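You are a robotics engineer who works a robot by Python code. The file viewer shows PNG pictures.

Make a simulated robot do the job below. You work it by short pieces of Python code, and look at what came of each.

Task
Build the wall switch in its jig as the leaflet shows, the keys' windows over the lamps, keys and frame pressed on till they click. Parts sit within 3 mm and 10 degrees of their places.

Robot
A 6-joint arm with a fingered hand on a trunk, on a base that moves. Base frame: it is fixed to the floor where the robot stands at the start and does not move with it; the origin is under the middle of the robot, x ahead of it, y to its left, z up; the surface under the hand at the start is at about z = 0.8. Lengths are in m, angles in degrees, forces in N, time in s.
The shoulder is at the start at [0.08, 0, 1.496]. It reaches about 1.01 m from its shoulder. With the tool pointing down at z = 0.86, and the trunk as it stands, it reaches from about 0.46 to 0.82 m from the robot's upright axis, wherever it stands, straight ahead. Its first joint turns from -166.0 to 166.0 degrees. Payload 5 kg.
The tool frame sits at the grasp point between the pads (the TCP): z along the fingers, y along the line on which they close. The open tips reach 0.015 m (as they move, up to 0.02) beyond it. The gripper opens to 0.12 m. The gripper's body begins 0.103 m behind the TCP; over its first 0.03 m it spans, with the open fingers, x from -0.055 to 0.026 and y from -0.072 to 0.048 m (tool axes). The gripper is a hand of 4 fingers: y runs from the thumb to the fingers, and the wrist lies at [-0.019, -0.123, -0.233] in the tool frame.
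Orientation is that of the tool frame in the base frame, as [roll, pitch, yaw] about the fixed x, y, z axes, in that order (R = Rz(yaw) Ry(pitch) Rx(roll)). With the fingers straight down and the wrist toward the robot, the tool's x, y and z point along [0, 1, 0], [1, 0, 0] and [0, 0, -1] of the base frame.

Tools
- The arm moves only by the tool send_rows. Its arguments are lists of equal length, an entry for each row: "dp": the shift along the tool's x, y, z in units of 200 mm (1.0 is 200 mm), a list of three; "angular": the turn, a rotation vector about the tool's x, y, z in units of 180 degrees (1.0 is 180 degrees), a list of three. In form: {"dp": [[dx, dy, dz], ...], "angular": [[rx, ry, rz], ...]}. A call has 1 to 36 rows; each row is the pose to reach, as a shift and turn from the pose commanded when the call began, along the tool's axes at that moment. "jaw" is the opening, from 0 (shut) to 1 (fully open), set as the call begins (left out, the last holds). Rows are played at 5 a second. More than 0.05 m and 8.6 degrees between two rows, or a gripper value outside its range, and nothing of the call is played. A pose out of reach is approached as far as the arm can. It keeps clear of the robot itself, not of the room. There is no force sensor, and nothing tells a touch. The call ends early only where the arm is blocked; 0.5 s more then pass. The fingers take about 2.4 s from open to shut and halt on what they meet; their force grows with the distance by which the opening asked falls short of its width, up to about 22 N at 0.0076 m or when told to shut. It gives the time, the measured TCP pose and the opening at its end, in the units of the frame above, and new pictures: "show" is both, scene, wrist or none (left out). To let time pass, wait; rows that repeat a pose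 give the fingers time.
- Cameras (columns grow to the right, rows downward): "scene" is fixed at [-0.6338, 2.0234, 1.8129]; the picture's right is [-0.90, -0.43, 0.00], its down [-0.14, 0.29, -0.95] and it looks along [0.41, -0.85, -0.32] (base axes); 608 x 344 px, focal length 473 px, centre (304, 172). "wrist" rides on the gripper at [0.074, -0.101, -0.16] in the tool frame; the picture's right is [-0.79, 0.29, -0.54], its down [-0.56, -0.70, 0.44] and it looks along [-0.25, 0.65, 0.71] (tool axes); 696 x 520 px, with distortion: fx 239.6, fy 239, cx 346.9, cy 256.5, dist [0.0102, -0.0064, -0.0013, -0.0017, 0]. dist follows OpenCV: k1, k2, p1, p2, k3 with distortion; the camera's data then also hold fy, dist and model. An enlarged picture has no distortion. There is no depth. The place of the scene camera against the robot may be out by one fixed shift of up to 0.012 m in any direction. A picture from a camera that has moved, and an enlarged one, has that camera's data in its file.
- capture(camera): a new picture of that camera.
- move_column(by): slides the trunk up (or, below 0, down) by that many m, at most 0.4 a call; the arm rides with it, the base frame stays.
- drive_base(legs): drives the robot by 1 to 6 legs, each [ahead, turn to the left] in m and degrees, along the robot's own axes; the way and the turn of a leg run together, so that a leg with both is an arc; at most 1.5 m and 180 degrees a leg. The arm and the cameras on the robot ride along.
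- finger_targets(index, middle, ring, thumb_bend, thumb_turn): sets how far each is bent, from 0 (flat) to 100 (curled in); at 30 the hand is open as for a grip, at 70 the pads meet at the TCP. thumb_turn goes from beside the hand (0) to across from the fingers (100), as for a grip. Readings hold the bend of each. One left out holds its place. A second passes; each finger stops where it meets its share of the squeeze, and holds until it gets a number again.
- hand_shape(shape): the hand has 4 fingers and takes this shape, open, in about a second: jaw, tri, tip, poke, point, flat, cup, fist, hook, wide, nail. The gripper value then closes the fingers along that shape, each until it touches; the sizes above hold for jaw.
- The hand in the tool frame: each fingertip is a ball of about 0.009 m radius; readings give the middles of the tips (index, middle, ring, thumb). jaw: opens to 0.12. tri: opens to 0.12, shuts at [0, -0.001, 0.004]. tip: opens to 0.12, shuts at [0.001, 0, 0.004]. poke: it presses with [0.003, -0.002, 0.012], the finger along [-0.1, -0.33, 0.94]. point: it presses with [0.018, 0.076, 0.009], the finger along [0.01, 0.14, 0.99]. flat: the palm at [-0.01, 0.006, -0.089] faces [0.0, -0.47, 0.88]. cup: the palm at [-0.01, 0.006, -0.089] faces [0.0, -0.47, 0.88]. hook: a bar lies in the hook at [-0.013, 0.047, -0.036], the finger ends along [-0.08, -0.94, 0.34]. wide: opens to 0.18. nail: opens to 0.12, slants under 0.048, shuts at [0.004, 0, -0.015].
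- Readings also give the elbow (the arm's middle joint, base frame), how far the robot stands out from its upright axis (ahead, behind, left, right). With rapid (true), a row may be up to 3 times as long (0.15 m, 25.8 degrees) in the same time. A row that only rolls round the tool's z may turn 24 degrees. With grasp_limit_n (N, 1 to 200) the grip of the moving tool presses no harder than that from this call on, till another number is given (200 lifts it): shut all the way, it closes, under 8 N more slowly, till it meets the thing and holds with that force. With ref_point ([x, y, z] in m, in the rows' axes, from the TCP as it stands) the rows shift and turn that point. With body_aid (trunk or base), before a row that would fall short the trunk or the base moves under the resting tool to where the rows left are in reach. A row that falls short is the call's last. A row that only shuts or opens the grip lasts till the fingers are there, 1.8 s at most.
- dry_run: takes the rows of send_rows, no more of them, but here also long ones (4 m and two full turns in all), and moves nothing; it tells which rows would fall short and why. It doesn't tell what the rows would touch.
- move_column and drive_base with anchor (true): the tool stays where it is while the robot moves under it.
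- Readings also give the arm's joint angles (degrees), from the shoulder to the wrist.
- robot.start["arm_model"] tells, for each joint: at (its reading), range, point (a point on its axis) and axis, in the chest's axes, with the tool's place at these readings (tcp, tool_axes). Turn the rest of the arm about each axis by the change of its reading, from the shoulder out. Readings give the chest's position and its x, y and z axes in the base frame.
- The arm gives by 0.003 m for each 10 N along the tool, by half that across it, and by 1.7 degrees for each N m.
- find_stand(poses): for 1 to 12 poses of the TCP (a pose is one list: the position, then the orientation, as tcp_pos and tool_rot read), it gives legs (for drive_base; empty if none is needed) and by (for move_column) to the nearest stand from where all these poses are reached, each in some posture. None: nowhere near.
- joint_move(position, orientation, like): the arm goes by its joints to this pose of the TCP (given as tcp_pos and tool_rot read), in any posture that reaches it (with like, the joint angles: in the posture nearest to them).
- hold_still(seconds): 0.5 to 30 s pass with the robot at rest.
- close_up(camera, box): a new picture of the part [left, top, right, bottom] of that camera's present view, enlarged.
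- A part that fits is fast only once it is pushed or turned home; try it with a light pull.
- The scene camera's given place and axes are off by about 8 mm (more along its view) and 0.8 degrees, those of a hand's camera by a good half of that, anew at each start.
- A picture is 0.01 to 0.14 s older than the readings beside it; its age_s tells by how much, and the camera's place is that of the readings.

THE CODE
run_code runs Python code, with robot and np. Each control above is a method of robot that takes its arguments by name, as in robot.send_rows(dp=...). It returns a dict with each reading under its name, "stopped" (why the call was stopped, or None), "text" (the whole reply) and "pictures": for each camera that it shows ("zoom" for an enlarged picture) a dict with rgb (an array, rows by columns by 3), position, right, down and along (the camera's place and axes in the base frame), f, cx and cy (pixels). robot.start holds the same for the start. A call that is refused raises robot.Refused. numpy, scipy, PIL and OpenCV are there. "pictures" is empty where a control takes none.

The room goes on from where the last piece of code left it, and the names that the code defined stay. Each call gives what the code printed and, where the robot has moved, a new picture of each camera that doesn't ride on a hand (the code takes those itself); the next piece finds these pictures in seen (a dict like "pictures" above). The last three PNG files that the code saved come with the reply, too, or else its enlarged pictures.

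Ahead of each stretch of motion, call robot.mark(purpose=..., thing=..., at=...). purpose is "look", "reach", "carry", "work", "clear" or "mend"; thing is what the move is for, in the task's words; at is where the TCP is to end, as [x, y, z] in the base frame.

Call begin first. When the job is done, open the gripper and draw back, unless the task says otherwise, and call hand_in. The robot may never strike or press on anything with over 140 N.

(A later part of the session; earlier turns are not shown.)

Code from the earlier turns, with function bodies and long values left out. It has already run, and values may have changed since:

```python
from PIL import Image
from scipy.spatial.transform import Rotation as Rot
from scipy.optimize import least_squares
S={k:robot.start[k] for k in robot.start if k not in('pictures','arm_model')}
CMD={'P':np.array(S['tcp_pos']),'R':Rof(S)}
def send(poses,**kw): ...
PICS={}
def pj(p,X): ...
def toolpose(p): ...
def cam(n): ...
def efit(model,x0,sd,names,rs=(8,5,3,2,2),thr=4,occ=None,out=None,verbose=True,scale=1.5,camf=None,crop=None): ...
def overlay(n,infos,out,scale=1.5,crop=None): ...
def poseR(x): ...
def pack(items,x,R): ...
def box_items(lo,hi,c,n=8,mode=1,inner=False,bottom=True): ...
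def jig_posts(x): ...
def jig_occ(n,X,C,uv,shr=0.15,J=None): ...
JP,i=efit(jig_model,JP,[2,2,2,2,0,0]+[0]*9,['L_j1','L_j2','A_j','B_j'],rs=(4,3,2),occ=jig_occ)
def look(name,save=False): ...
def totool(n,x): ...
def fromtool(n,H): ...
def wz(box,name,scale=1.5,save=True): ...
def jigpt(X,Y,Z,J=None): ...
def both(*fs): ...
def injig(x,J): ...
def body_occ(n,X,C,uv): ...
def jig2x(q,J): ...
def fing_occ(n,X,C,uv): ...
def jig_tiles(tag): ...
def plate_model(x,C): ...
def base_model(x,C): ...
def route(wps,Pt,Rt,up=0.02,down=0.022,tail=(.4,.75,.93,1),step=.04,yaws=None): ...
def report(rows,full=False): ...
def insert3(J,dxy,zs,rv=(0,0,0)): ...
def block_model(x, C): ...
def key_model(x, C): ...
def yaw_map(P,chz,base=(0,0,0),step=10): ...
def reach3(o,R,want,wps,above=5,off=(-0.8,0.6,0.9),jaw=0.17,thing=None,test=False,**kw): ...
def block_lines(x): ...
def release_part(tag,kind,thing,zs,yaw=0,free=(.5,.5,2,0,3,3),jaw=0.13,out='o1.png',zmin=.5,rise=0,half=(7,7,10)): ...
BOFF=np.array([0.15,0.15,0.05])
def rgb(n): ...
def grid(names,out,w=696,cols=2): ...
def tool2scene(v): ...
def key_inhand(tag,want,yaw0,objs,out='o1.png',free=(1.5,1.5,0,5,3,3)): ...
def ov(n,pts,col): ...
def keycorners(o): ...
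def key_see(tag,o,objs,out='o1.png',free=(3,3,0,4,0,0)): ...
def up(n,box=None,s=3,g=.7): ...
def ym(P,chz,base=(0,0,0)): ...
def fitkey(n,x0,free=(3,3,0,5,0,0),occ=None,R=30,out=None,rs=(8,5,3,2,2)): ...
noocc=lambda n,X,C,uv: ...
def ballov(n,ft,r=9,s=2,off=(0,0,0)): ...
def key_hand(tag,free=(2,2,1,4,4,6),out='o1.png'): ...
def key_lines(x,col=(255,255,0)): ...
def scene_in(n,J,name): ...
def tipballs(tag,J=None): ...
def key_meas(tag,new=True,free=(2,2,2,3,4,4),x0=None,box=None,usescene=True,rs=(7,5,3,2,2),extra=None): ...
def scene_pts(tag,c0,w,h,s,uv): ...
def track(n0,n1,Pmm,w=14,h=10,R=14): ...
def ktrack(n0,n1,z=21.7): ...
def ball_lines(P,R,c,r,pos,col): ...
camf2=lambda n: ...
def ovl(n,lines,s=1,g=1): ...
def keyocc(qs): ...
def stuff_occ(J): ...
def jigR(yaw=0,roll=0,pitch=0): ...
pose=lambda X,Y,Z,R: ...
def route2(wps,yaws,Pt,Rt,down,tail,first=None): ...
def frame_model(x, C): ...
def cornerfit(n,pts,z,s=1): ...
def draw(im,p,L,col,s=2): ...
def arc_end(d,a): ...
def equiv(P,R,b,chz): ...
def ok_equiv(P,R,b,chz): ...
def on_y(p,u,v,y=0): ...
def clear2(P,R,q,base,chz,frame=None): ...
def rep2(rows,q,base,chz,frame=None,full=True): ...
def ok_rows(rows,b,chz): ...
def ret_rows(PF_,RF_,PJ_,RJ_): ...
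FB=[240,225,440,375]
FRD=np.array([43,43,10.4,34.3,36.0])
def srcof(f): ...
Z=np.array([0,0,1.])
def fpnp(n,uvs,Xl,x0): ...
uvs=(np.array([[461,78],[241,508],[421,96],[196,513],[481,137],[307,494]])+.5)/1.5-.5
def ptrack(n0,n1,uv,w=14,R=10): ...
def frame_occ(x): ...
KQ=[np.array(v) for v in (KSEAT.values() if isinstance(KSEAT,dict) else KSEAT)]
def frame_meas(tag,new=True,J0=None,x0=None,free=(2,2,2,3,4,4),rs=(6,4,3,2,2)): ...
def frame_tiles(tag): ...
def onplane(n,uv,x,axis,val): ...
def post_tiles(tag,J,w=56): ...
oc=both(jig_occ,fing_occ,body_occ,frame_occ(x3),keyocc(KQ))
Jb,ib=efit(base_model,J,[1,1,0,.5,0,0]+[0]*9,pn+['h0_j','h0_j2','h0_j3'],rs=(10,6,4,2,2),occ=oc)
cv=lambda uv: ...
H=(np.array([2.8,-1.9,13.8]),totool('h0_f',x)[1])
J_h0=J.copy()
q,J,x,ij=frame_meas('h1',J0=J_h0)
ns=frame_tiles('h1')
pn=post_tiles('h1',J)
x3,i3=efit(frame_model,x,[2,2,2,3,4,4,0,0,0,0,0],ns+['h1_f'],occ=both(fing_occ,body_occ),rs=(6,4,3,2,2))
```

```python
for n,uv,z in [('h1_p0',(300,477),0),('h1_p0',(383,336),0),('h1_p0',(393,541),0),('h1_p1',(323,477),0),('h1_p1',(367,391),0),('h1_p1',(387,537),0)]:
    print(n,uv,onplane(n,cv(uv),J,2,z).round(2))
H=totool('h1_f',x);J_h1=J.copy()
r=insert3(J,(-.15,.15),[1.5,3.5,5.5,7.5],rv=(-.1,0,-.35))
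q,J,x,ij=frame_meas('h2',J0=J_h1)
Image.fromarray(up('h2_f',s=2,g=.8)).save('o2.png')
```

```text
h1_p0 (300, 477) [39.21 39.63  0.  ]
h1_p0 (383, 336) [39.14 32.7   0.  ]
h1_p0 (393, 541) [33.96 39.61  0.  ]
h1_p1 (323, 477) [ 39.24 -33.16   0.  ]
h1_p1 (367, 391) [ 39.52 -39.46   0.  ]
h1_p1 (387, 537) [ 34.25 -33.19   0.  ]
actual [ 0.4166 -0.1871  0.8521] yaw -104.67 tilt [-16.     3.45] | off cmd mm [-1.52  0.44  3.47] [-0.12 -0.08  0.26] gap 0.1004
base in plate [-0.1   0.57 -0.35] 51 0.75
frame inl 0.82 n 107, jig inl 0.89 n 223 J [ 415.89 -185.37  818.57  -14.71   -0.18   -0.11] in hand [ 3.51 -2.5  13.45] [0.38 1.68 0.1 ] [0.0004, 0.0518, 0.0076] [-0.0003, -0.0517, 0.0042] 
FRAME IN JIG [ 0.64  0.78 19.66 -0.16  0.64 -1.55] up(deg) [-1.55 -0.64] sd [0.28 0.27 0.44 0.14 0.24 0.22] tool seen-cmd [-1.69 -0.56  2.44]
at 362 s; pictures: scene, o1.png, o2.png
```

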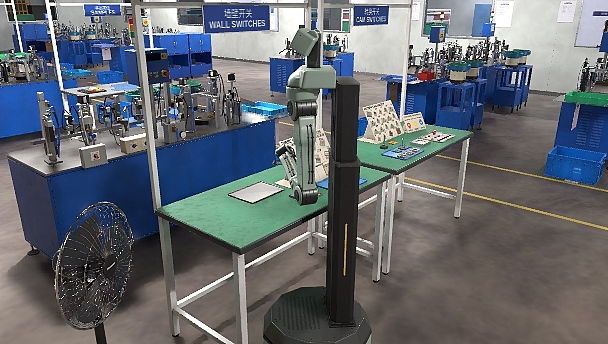

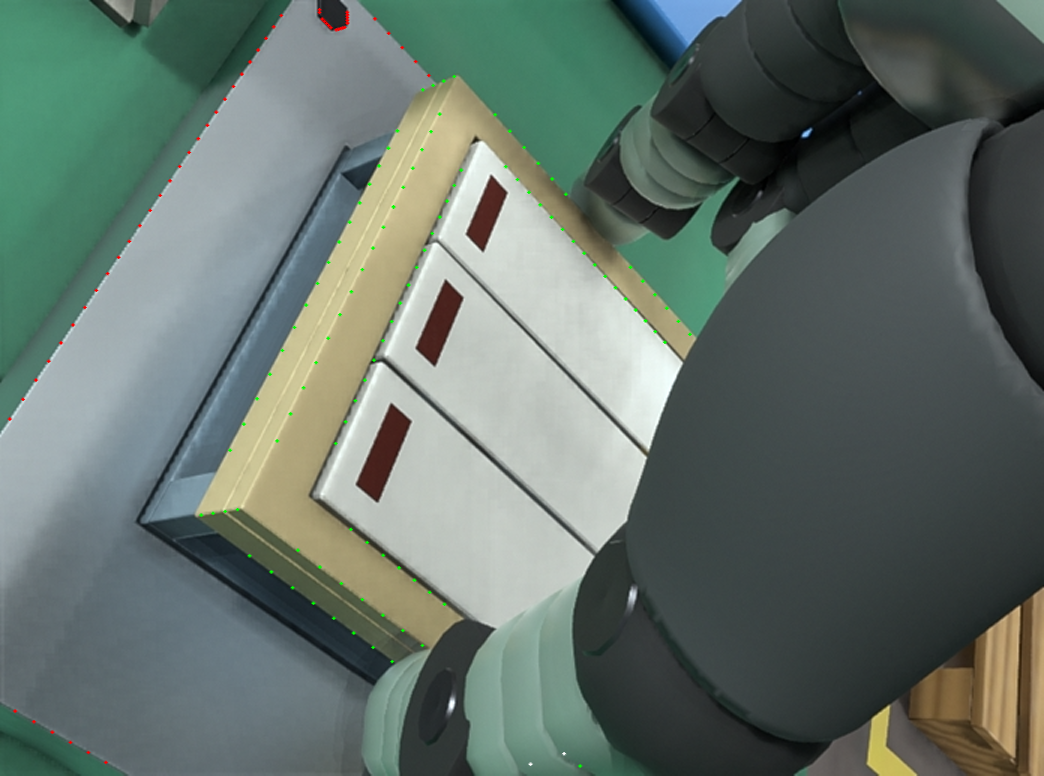

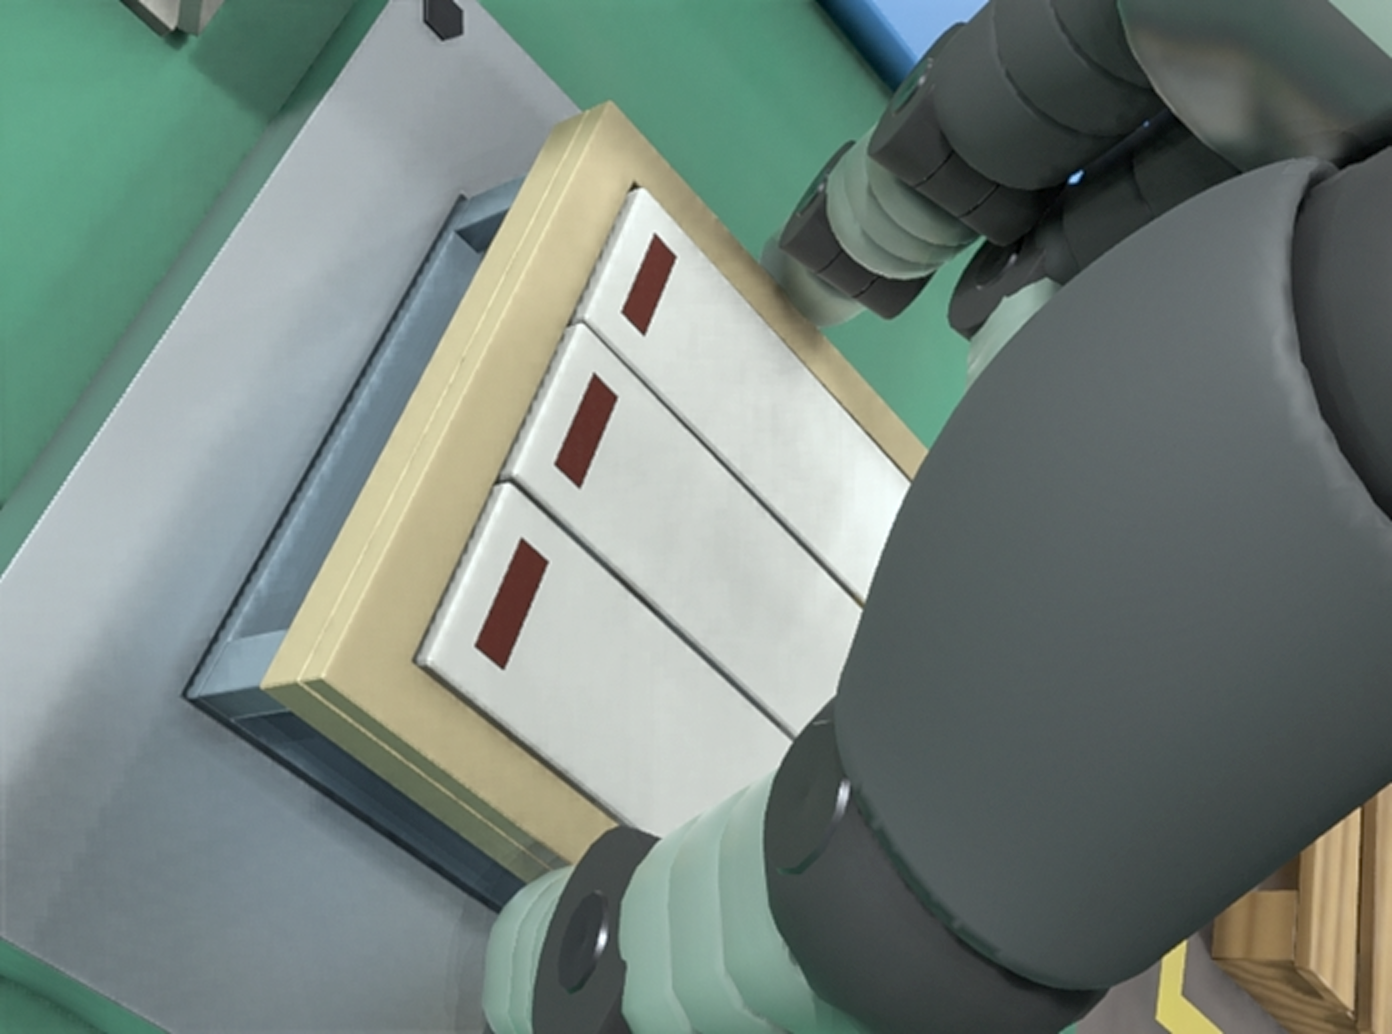

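```python
def frame_outer(x,C):
    R=poseR(x);c=R.T@(C-x[:3]);a,b,h,ia,ib=x[6:11]
    it=box_items([-a,-b,0],[a,b,h],c,n=24,mode=0,inner=True)
    it=[((X[::3],T[::3]) if abs(T[0,2])>.9 else (X,T),m,v) for (X,T),m,v in it]
    return pack(it,x,R)
def fcheck(tag,ref,new=True,J0=None):
    if new: look(tag);wz(FB,tag+'_f',save=False);jig_tiles(tag);frame_tiles(tag)
    x0=fromtool(tag+'_f',H);ns=[n for n in(tag+'_t0',tag+'_t1',tag+'_f') if n in PICS]
    x,i=efit(frame_outer,np.r_[x0[:6],FRD],[1,1,1,1,1,1]+[0]*5,ns,occ=both(fing_occ,body_occ),rs=(8,6,4,3,2,2),verbose=False)
    oc=both(jig_occ,fing_occ,body_occ,frame_occ(x),keyocc(KQ));names=[tag+s for s in('_j','_j2','_j3','_j4','_f') if tag+s in PICS]
    Jp,ip=efit(plate_model,J_h1 if J0 is None else J0,[2,2,1.5,.5,.15,.15]+[0]*9,names,rs=(18,12,7,4,2,2),occ=oc,verbose=False)
    q=injig(x,Jp);Pt_,Rt_=toolpose(PICS[tag]);tj=poseR(Jp).T@(Pt_*1000-Jp[:3]);h=totool(tag+'_f',x)
    print('frame inl %.2f jig inl %.2f'%(i['inl'],ip['inl']),'J',Jp[:6].round(2),'in hand',h[0].round(2),np.degrees(Rot.from_matrix(h[1]@H[1].T).as_rotvec()).round(2),'tool in jig',tj.round(2),S['fingertips'][0],S['fingertips'][3],'\nFRAME IN PLATE',q.round(2),'tcp-cmd',((np.array(S['tcp_pos'])-CMD['P'])*1000).round(1))
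    if ref: print('corner px',[list(ptrack(ref+'_f',tag+'_f',uv,w=7,R=14)) for uv in uvs[:2]],'window px',[list(ptrack(ref+'_f',tag+'_f',uv,w=14,R=40)) for uv in [(255,300),(325,140)]])
    overlay(tag+'_f',[ip,i],'o1.png');Image.fromarray(up(tag+'_f',s=2,g=.8)).save('o2.png');return q,Jp,x
frame_tiles('h2');_=fcheck('h1',None,new=False);_=fcheck('h2','h1',new=False)
robot.mark(purpose='work',thing='frame',at=[float(v) for v in CMD['P']-[0,0,.012]])
P0=CMD['P'].copy();R0=CMD['R'].copy();PZ0=P0.copy()
r=send([(P0-Z*d,R0) for d in(.001,.0025,.004,.005)],jaw=0,grasp_limit_n=15)
q,Jp,x=fcheck('h3','h2')
```

```text
frame inl 0.89 jig inl 0.88 J [ 417.   -186.14  818.43  -14.5    -0.17   -0.18] in hand [ 2.77 -1.76 14.2 ] [-0.26  0.15  0.04] tool in jig [ 1.16 -1.53 41.33] [0.0004, 0.0518, 0.0076] [-0.0003, -0.0517, 0.0042] 
FRAME IN PLATE [-0.26  0.07 26.91  0.38  0.01 -0.07] tcp-cmd [-0.2  0.   3.3]
frame inl 0.87 jig inl 0.89 J [ 415.78 -185.71  818.57  -14.56   -0.18   -0.11] in hand [ 3.29 -2.04 13.96] [0.05 0.87 0.03] tool in jig [ 1.17 -1.23 33.57] [0.0004, 0.0518, 0.0076] [-0.0003, -0.0517, 0.0042] 
FRAME IN PLATE [ 0.32  0.68 19.24 -0.15  0.35 -0.74] tcp-cmd [-0.2  0.   3.3]
corner px [[np.float64(-0.17), np.float64(-1.0), np.float64(1.0)], [np.float64(0.33), np.float64(-0.83), np.float64(1.0)]] window px [[np.float64(10.83), np.float64(26.17), np.float64(1.0)], [np.float64(21.0), np.float64(-8.17), np.float64(0.92)]]
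actual [ 0.4189 -0.1877  0.8487] yaw -104.65 tilt [-15.94   3.18] | off cmd mm [ 0.84 -0.23  5.06] [-0.39 -0.14  0.28] gap 0.0995
frame inl 0.86 jig inl 0.88 J [ 418.08 -186.05  817.25  -14.46   -0.07   -0.05] in hand [ 3.17 -2.62 13.71] [ 0.01 -0.26 -0.1 ] tool in jig [ 1.28 -1.46 31.48] [-0.0001, 0.0499, 0.0078] [0.0005, -0.051, 0.0044] 
FRAME IN PLATE [ 0.42  0.93 17.4  -0.11 -0.02  0.21] tcp-cmd [-0.8  0.9  6.4]
corner px [[np.float64(-2.67), np.float64(2.0), np.float64(0.99)], [np.float64(-3.5), np.float64(3.0), np.float64(1.0)]] window px [[np.float64(8.0), np.float64(-3.17), np.float64(1.0)], [np.float64(5.0), np.float64(-0.67), np.float64(1.0)]]
at 363 s; pictures: scene, o1.png, o2.png
```

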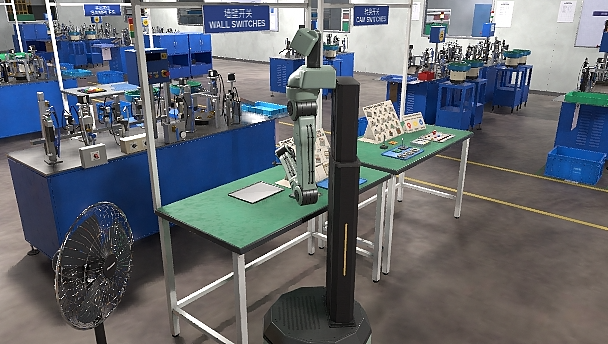

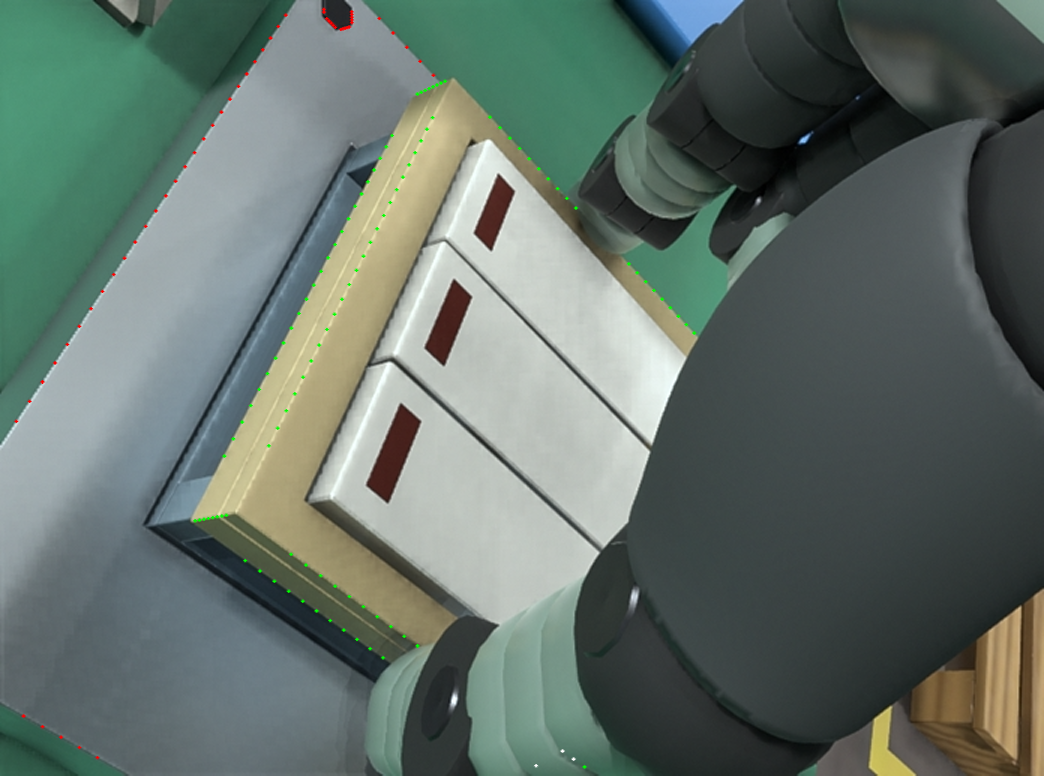

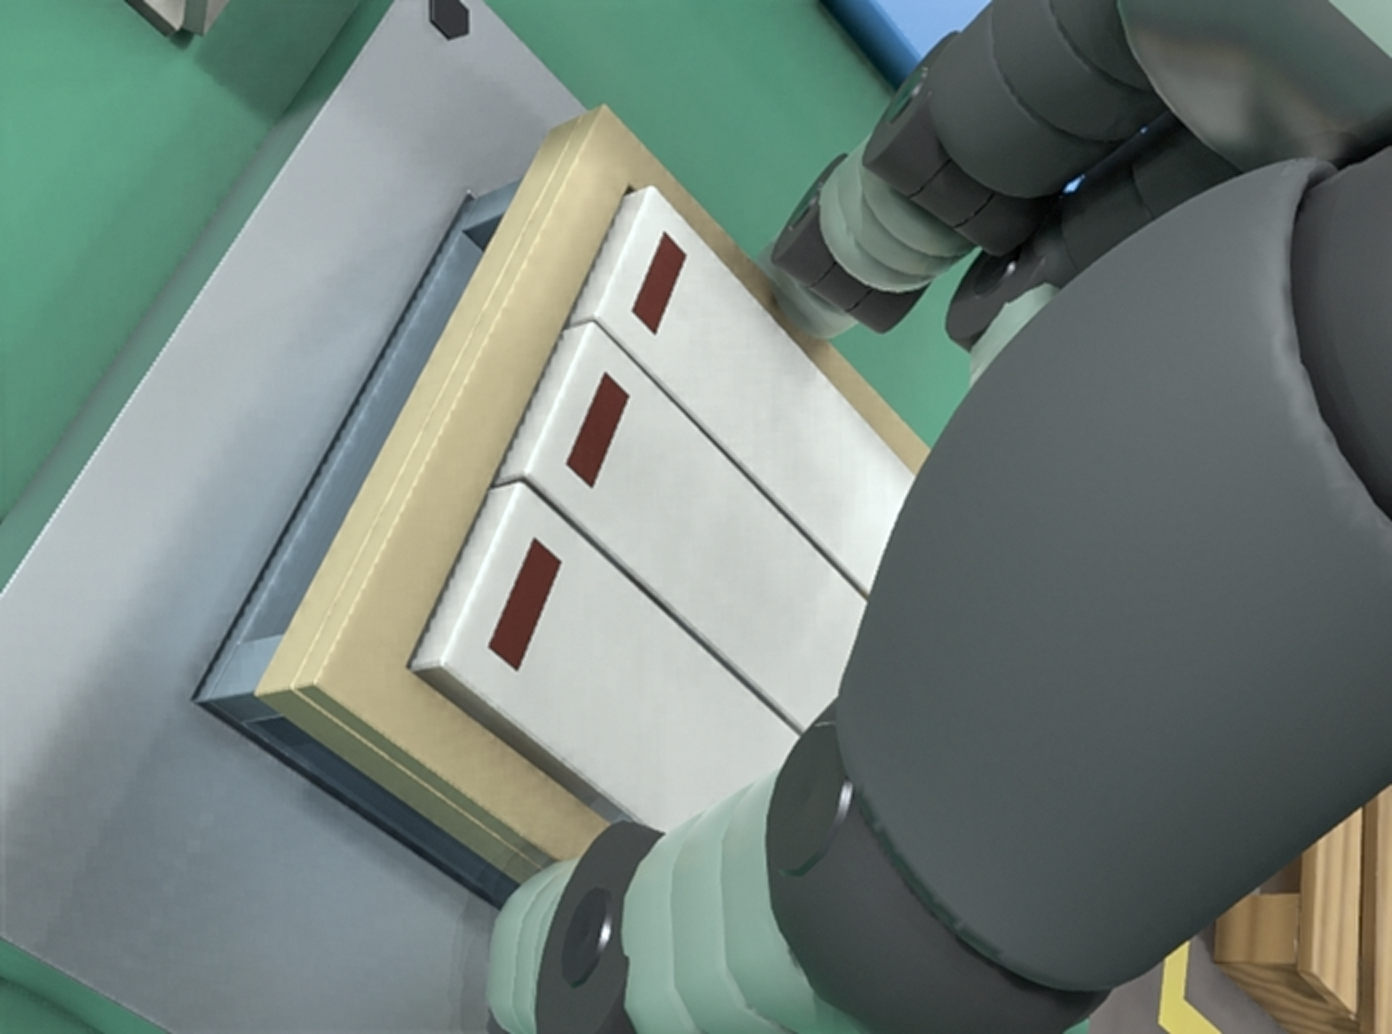

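```python
P0=CMD['P'].copy()
r=send([(P0-Z*d,R0) for d in(.002,.004,.0065,.0065)],jaw=0,grasp_limit_n=22)
q,Jp,x=fcheck('h4','h3')
```

```text
actual [ 0.4172 -0.1884  0.8474] yaw -104.72 tilt [-15.85   2.71] | off cmd mm [-0.92 -0.85 10.27] [-0.91 -0.23  0.21] gap 0.0995
frame inl 0.86 jig inl 0.88 J [ 415.7  -185.73  817.92  -14.52   -0.11   -0.12] in hand [ 1.68 -3.31 12.31] [ 0.33 -0.52 -0.27] tool in jig [ 2.14 -2.23 29.52] [-0.0013, 0.0496, 0.0076] [-0.0014, -0.0509, 0.0044] 
FRAME IN PLATE [ 0.29  0.79 17.16 -0.05 -0.1   0.32] tcp-cmd [-0.8 -0.8  9.6]
corner px [[np.float64(5.0), np.float64(2.5), np.float64(0.99)], [np.float64(8.0), np.float64(5.17), np.float64(1.0)]] window px [[np.float64(7.0), np.float64(6.0), np.float64(1.0)], [np.float64(6.17), np.float64(2.17), np.float64(1.0)]]
at 364 s; pictures: scene, o1.png, o2.png
```

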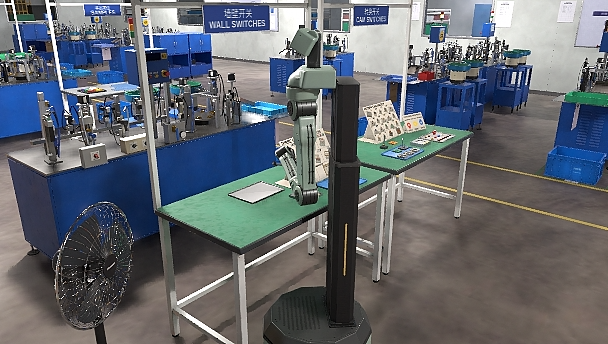

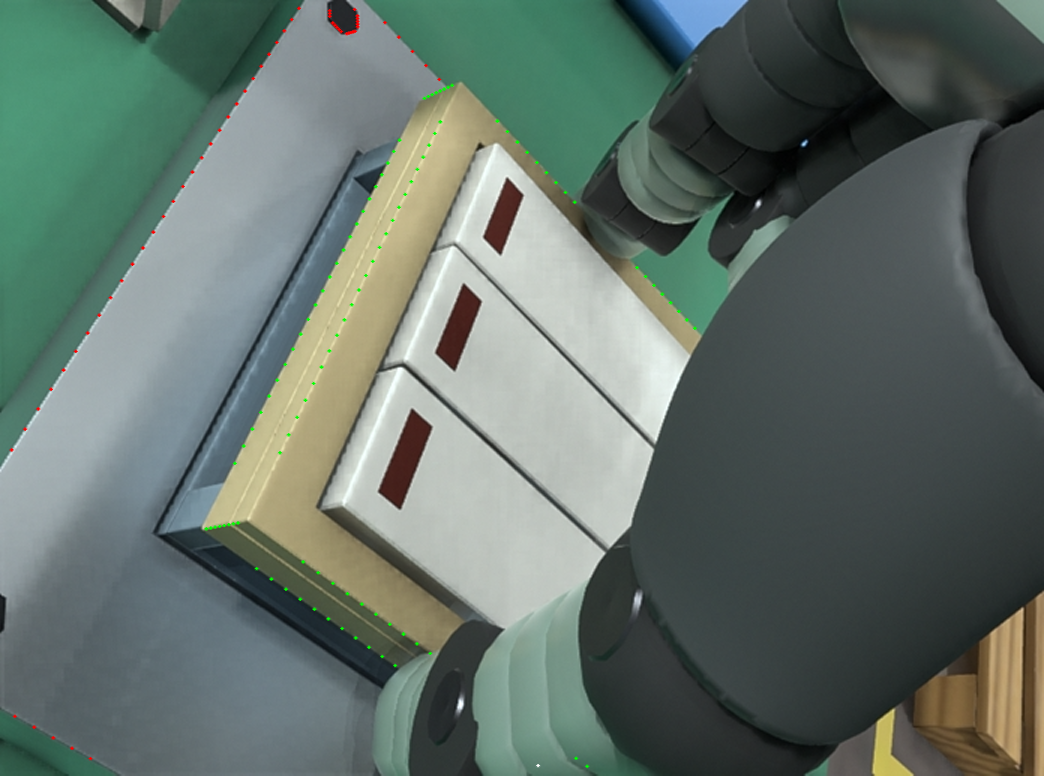

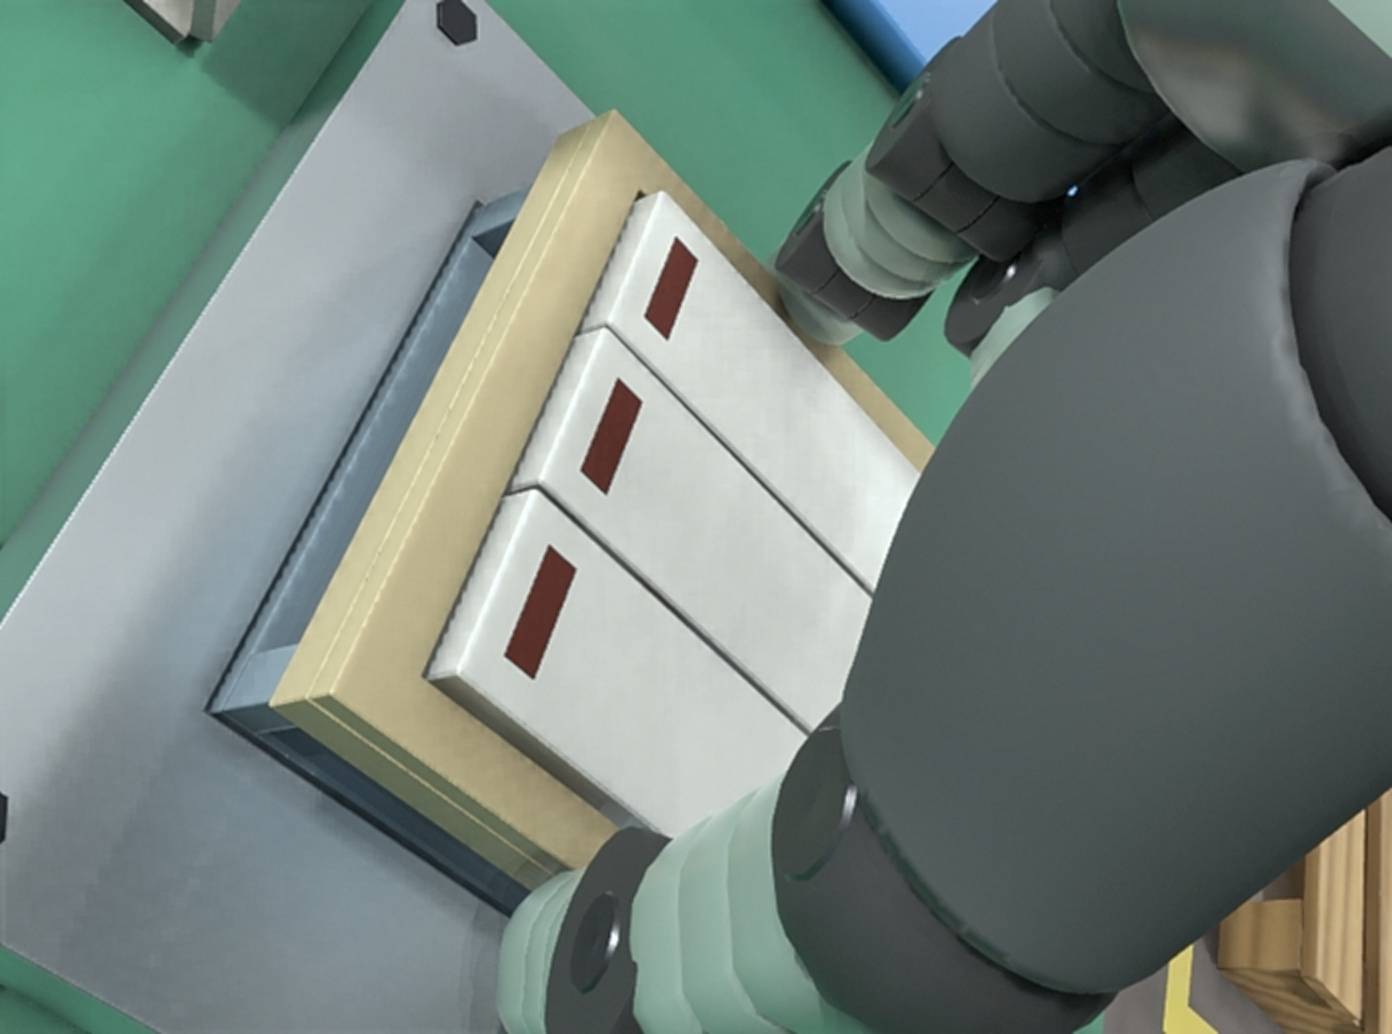

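```python
P0=CMD['P'].copy()
r=send([(P0-Z*d,R0) for d in(.0015,.0032)])
q,Jp,x=fcheck('h5','h4')
def relpx(tags,pts):
    for t in tags[1:]: print(t,[tuple(map(float,ptrack(tags[0]+'_f',t+'_f',uv,w=7,R=22)[:2])) for uv in pts])
# frame inner corner, frame outer corner, key window corner, base corner
relpx(['h3','h4','h5'],[(205,333),(156,343),(245,325),(99,349)])
```

```text
actual [ 0.4181 -0.1894  0.846 ] yaw -104.79 tilt [-15.87   2.48] | off cmd mm [ 0.03 -1.86 12.06] [-1.16 -0.2   0.14] gap 0.0996
frame inl 0.91 jig inl 0.90 J [ 416.31 -186.4   817.49  -14.55   -0.28   -0.08] in hand [ 2.99 -3.65 10.8 ] [ 0.38 -0.29 -0.33] tool in jig [ 2.54 -2.56 28.53] [-0.0013, 0.0496, 0.0076] [-0.0026, -0.0523, 0.0042] 
FRAME IN PLATE [ 2.4   0.81 17.24 -0.04 -0.11  0.01] tcp-cmd [ 2.3 -0.3 12. ]
corner px [[np.float64(2.83), np.float64(0.83), np.float64(0.99)], [np.float64(4.17), np.float64(1.83), np.float64(0.93)]] window px [[np.float64(0.0), np.float64(12.0), np.float64(1.0)], [np.float64(4.0), np.float64(-0.67), np.float64(1.0)]]
h4 [(7.83, 4.67), (7.83, 5.17), (8.0, 4.33), (6.5, 5.33)]
h5 [(12.17, 6.5), (12.17, 7.33), (12.17, 6.0), (9.83, 7.67)]
at 365 s; pictures: scene, o1.png, o2.png
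```

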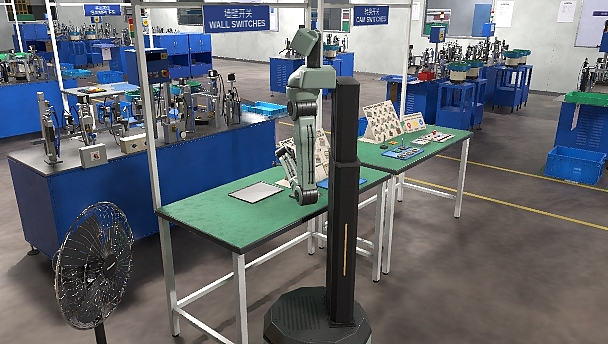

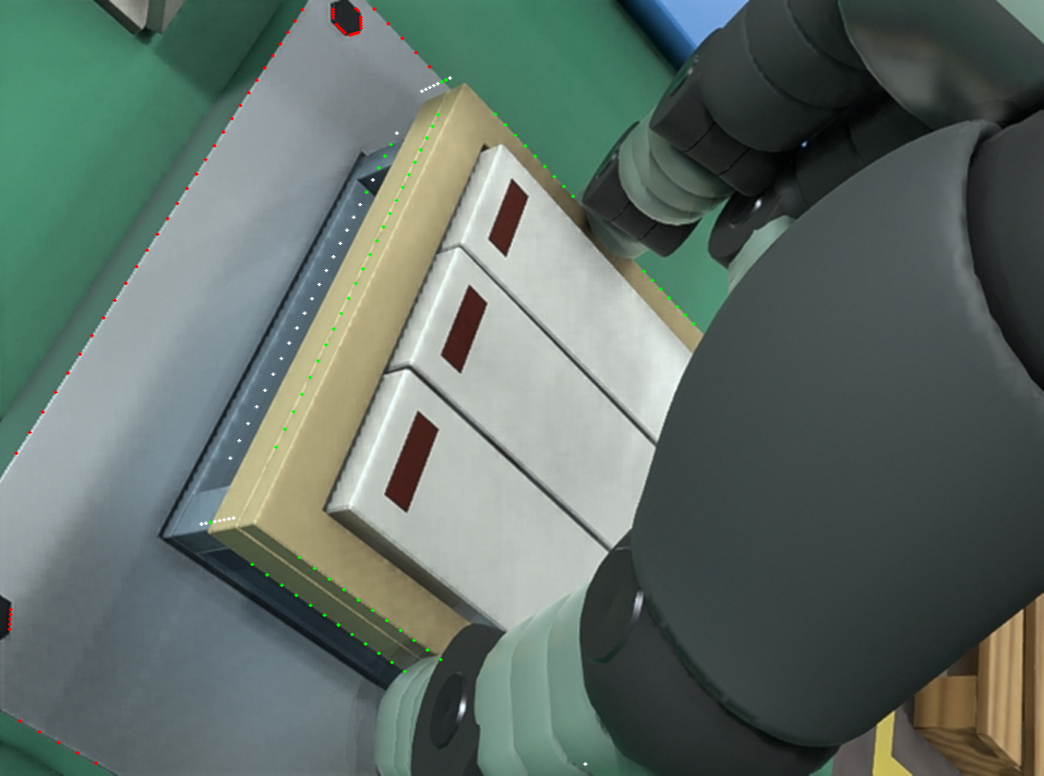

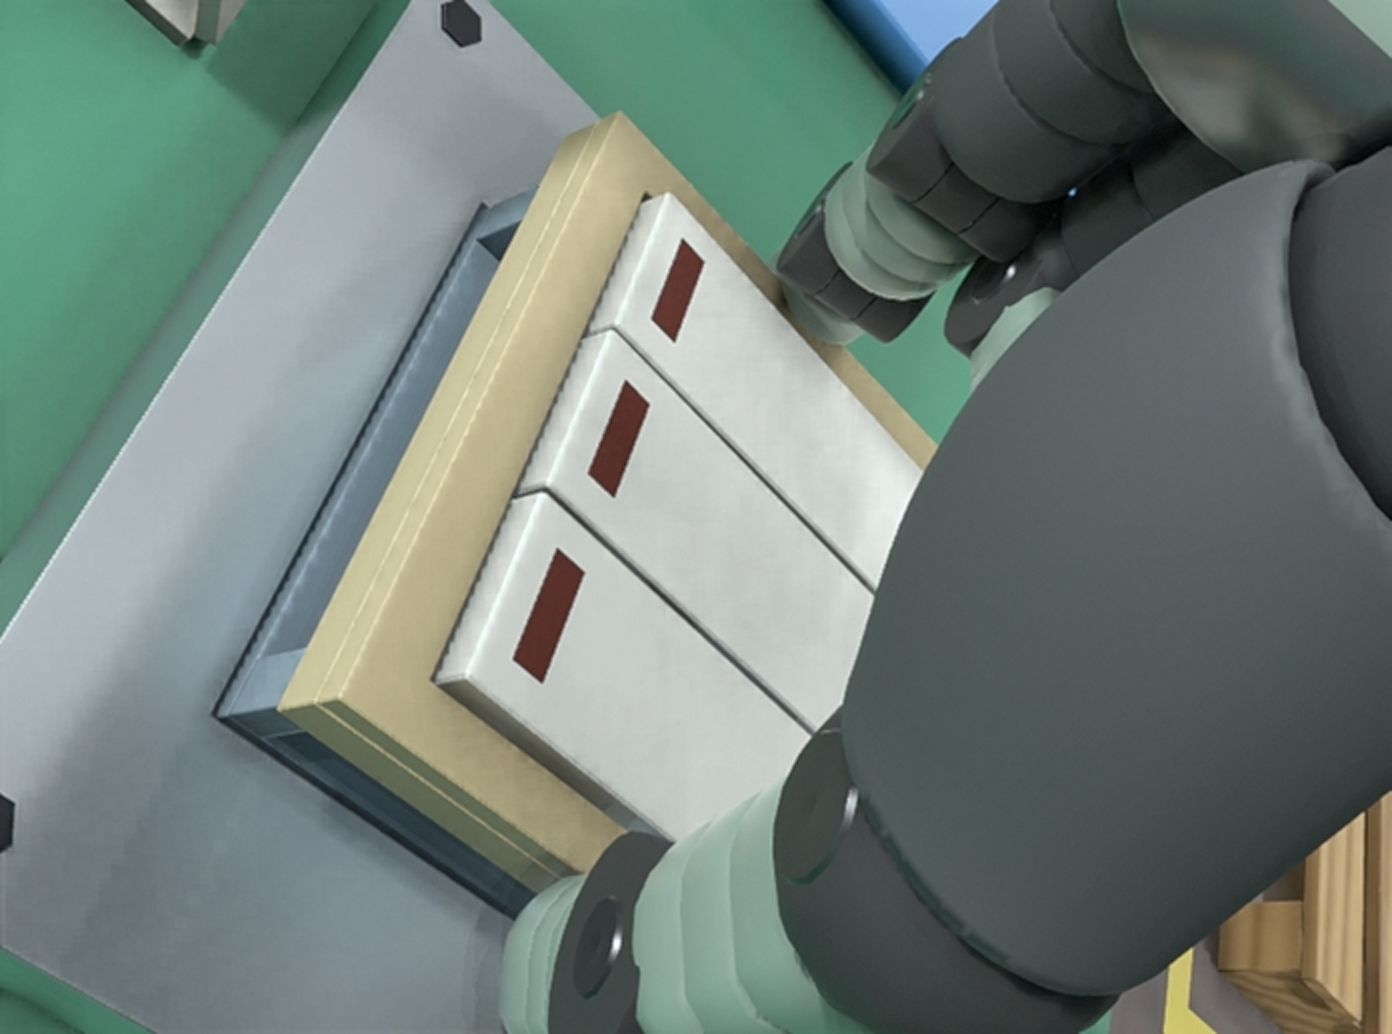

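```python
P0=CMD['P'].copy()
r=send([(P0+Z*d,R0) for d in(.004,.008,.011,.013)],jaw=0,grasp_limit_n=12)
H3=H
look('h6');wz(FB,'h6_f',save=False);jig_tiles('h6');frame_tiles('h6')
print(S['tcp_pos'],((np.array(S['tcp_pos'])-CMD['P'])*1000).round(1),S['fingertips'][0],S['fingertips'][3])
relpx(['h3','h5','h6'],[(205,333),(156,343),(245,325),(99,349),(224,10)])
Image.fromarray(up('h6_f',s=2,g=.8)).save('o2.png')
Image.fromarray(np.hstack([up(t+'_f',box=[70,290,290,420],s=3,g=.7) for t in('h3','h6')])).save('o1.png')
```

```text
actual [ 0.4158 -0.1847  0.8492] yaw -104.73 tilt [-16.04   3.61] | off cmd mm [-2.3   2.82  2.2 ] [ 0.03 -0.03  0.2 ] gap 0.0868
[0.4173, -0.1856, 0.8504] [-0.8  1.9  3.4] [0.0003, 0.0506, 0.0058] [0.0, -0.049, 0.0036]
h5 [(12.17, 6.5), (12.17, 7.33), (12.17, 6.0), (9.83, 7.67), (5.83, 3.5)]
h6 [(11.67, -11.17), (11.83, -11.67), (11.83, -10.83), (-0.67, -10.5), (1.0, -7.67)]
at 366 s; pictures: scene, o2.png, o1.png
```

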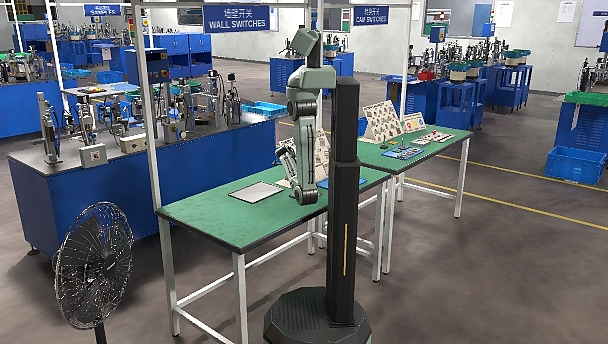

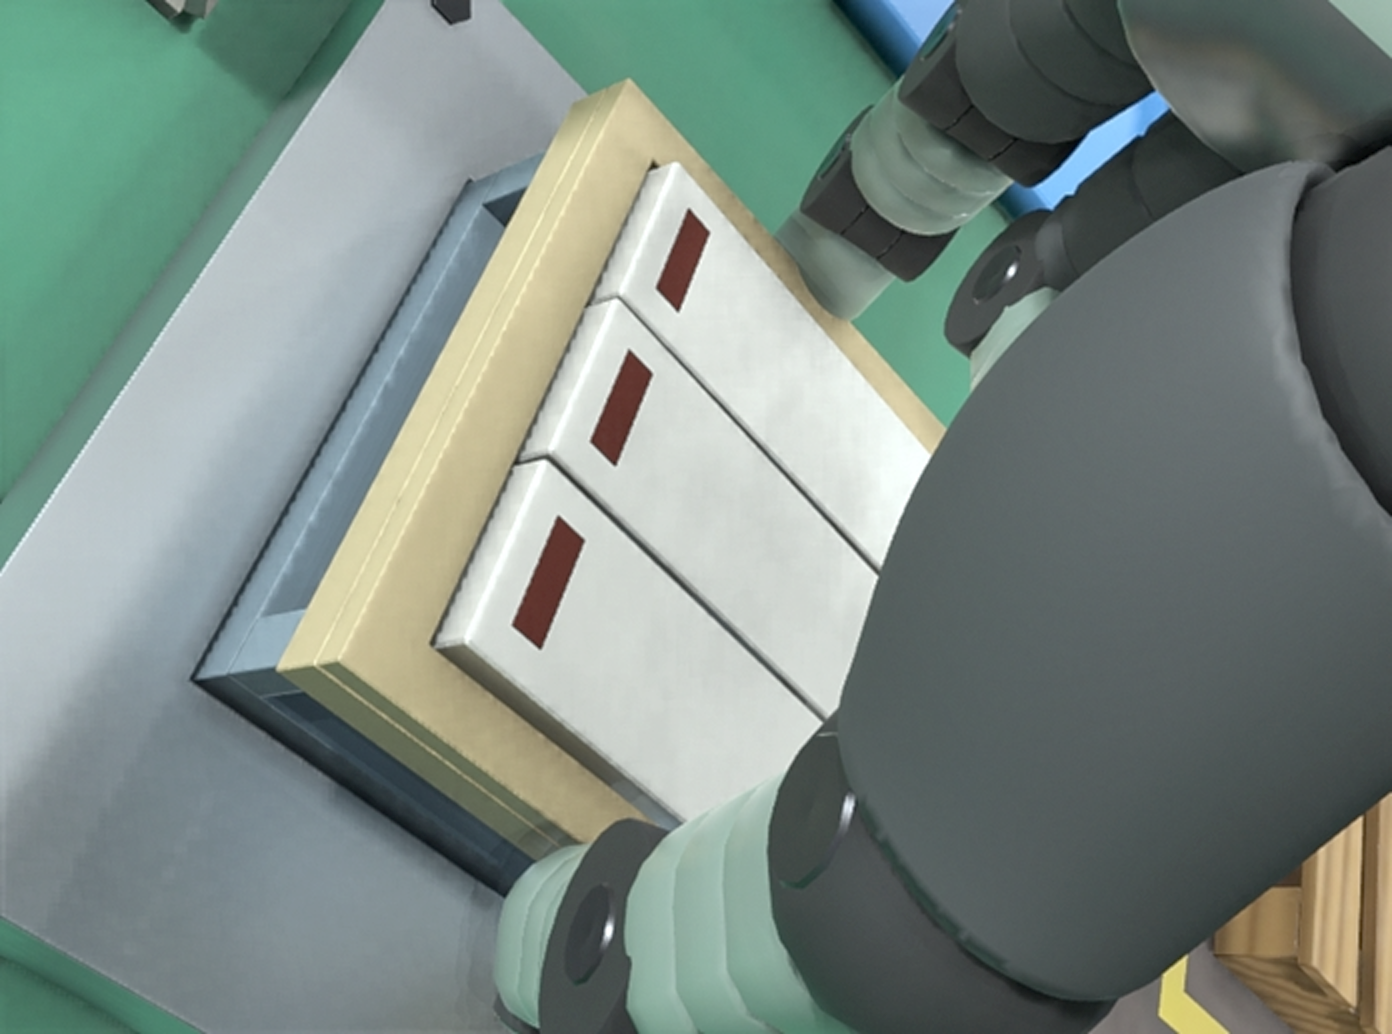

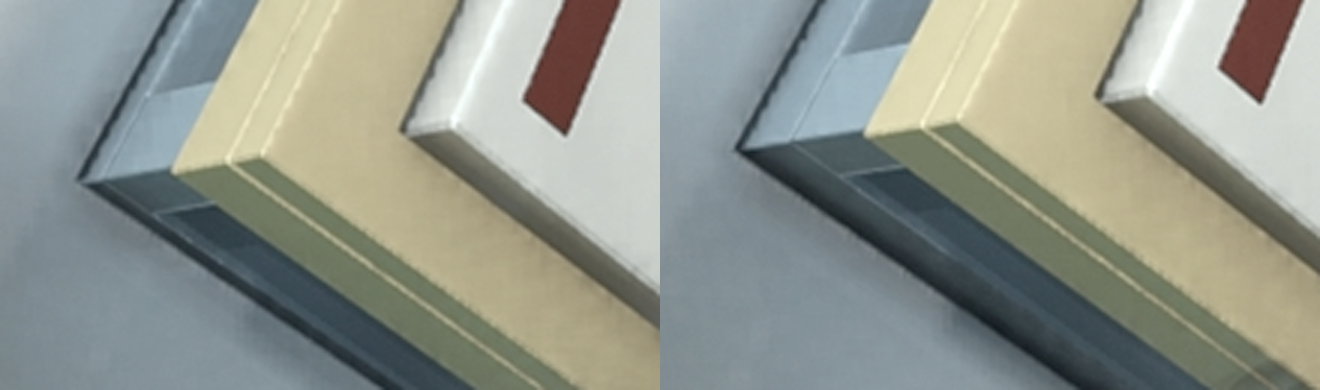

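```python
x0=fromtool('h6_f',H);uv6=np.array([[629,79],[338,661],[578,101],[277,667]]);uv6=(uv6+.5)/2-.5
a,b,h,ia,ib=FRD
c=cam('h6_f');Xl4=np.array([[a,-b,h],[a,b,h],[a,-b,0],[a,b,0]])
s=least_squares(lambda y:np.r_[(pj(c,(Xl4@poseR(y).T+y[:3])/1000)-uv6).ravel(),(y[3:6]-x0[3:6])*2],x0[:6]);print(s.fun.round(1))
H=totool('h6_f',s.x)
q,Jp,x=fcheck('h6',None,new=False)
pn=post_tiles('h6',Jp,w=50)
Image.fromarray(up(pn[0],s=1.5,g=.7)).save('o2.png');Image.fromarray(up(pn[1],s=1.5,g=.7)).save('o3.png')
```

```text
[ 0.8 -0.6  0.2 -1.2 -1.   0.7 -0.1  1.1 -0.2 -1.1 -0.2]
frame inl 0.86 jig inl 0.91 J [ 415.8  -184.63  817.95  -14.56   -0.11   -0.  ] in hand [ 3.24 -0.72  9.91] [-0.25  0.56 -0.26] tool in jig [ 0.   -0.12 31.23] [0.0003, 0.0506, 0.0058] [0.0, -0.049, 0.0036] 
FRAME IN PLATE [ 0.27  0.51 20.8   0.07 -0.35 -0.54] tcp-cmd [-0.8  1.9  3.4]
at 366 s; pictures: o1.png, o2.png, o3.png
```

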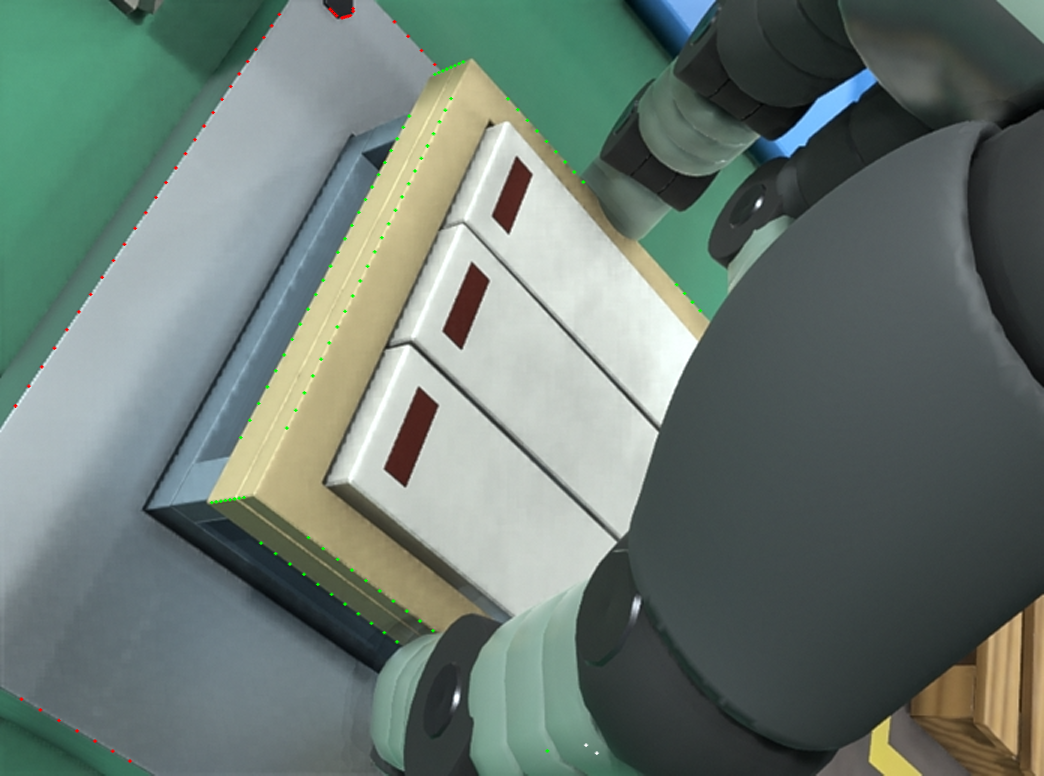

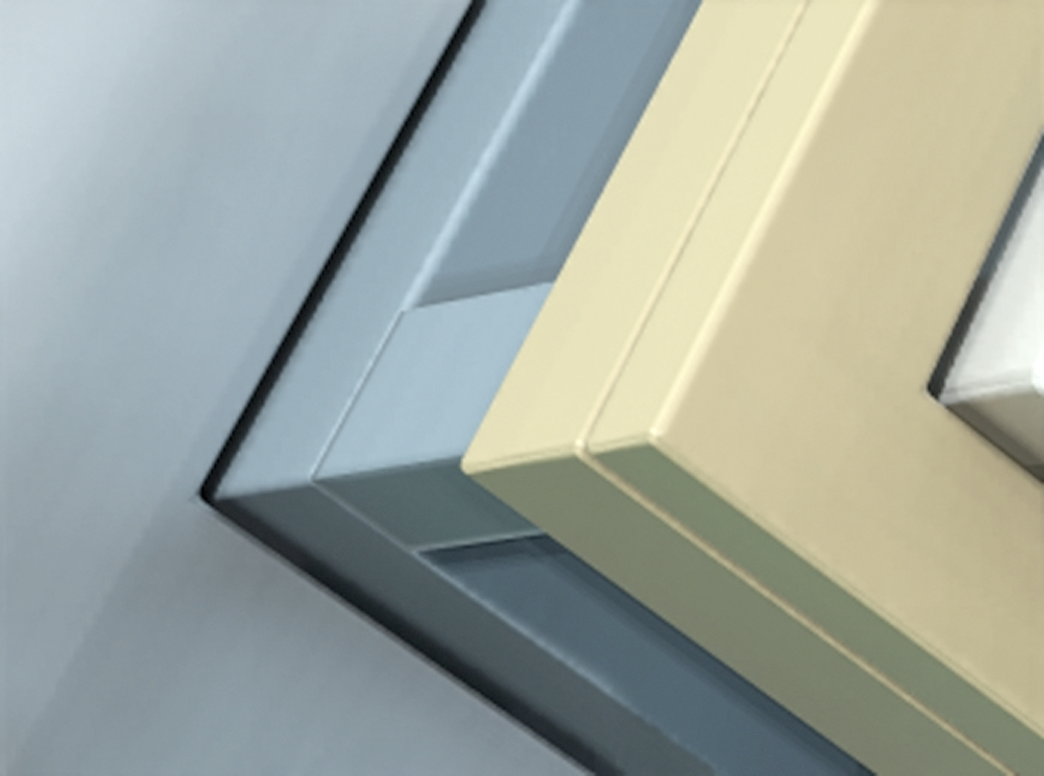

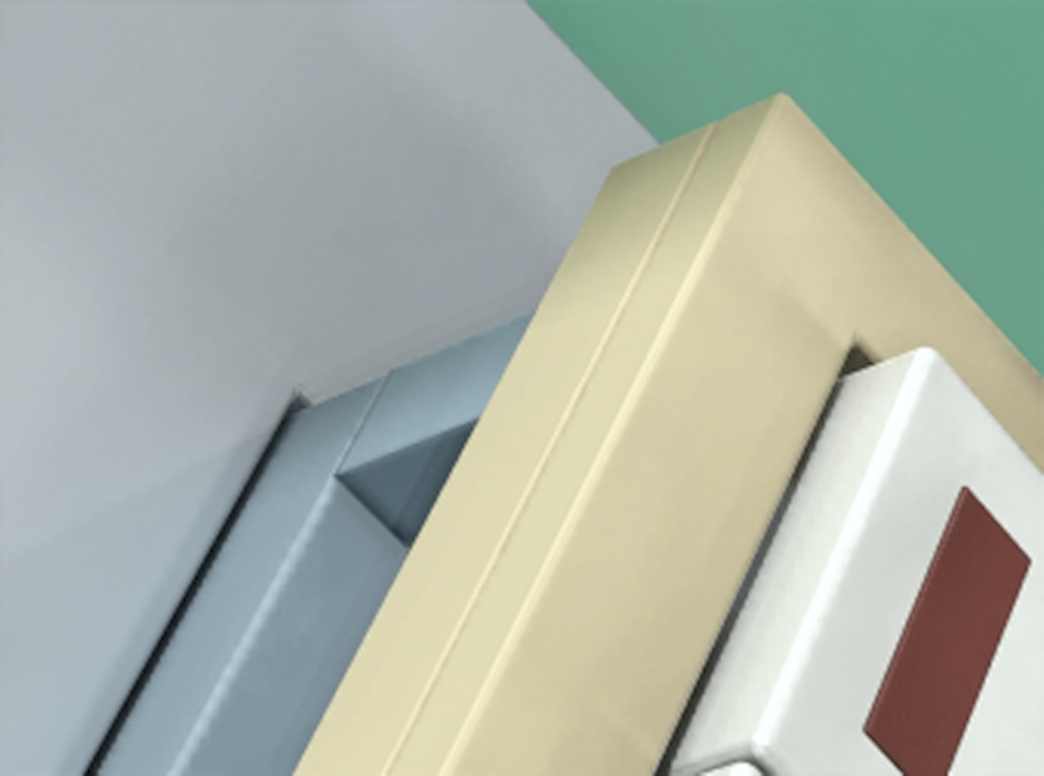

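```python
P0=CMD['P'].copy()
r=send([(P0-Z*d,R0) for d in(.002,.0038,.005)])
q,Jp,x=fcheck('h7',None)
pn=post_tiles('h7',Jp,w=50)
Image.fromarray(up(pn[0],s=1.5,g=.7)).save('o2.png');Image.fromarray(up(pn[1],s=1.5,g=.7)).save('o3.png')
```

```text
actual [ 0.418  -0.1865  0.8452] yaw -104.80 tilt [-15.81   3.58] | off cmd mm [-0.05  0.97  3.2 ] [-0.02 -0.26  0.13] gap 0.0874
frame inl 0.85 jig inl 0.92 J [ 417.74 -185.53  818.04  -14.53   -0.07   -0.21] in hand [ 2.57 -1.21  9.35] [ 0.04 -0.29 -0.34] tool in jig [ 0.64 -0.94 27.13] [0.0003, 0.0506, 0.0058] [0.0003, -0.0499, 0.0038] 
FRAME IN PLATE [ 0.44  0.18 17.43 -0.05 -0.07  0.27] tcp-cmd [-0.5  1.4  2.6]
at 367 s; pictures: scene, o1.png, o2.png, o3.png
```

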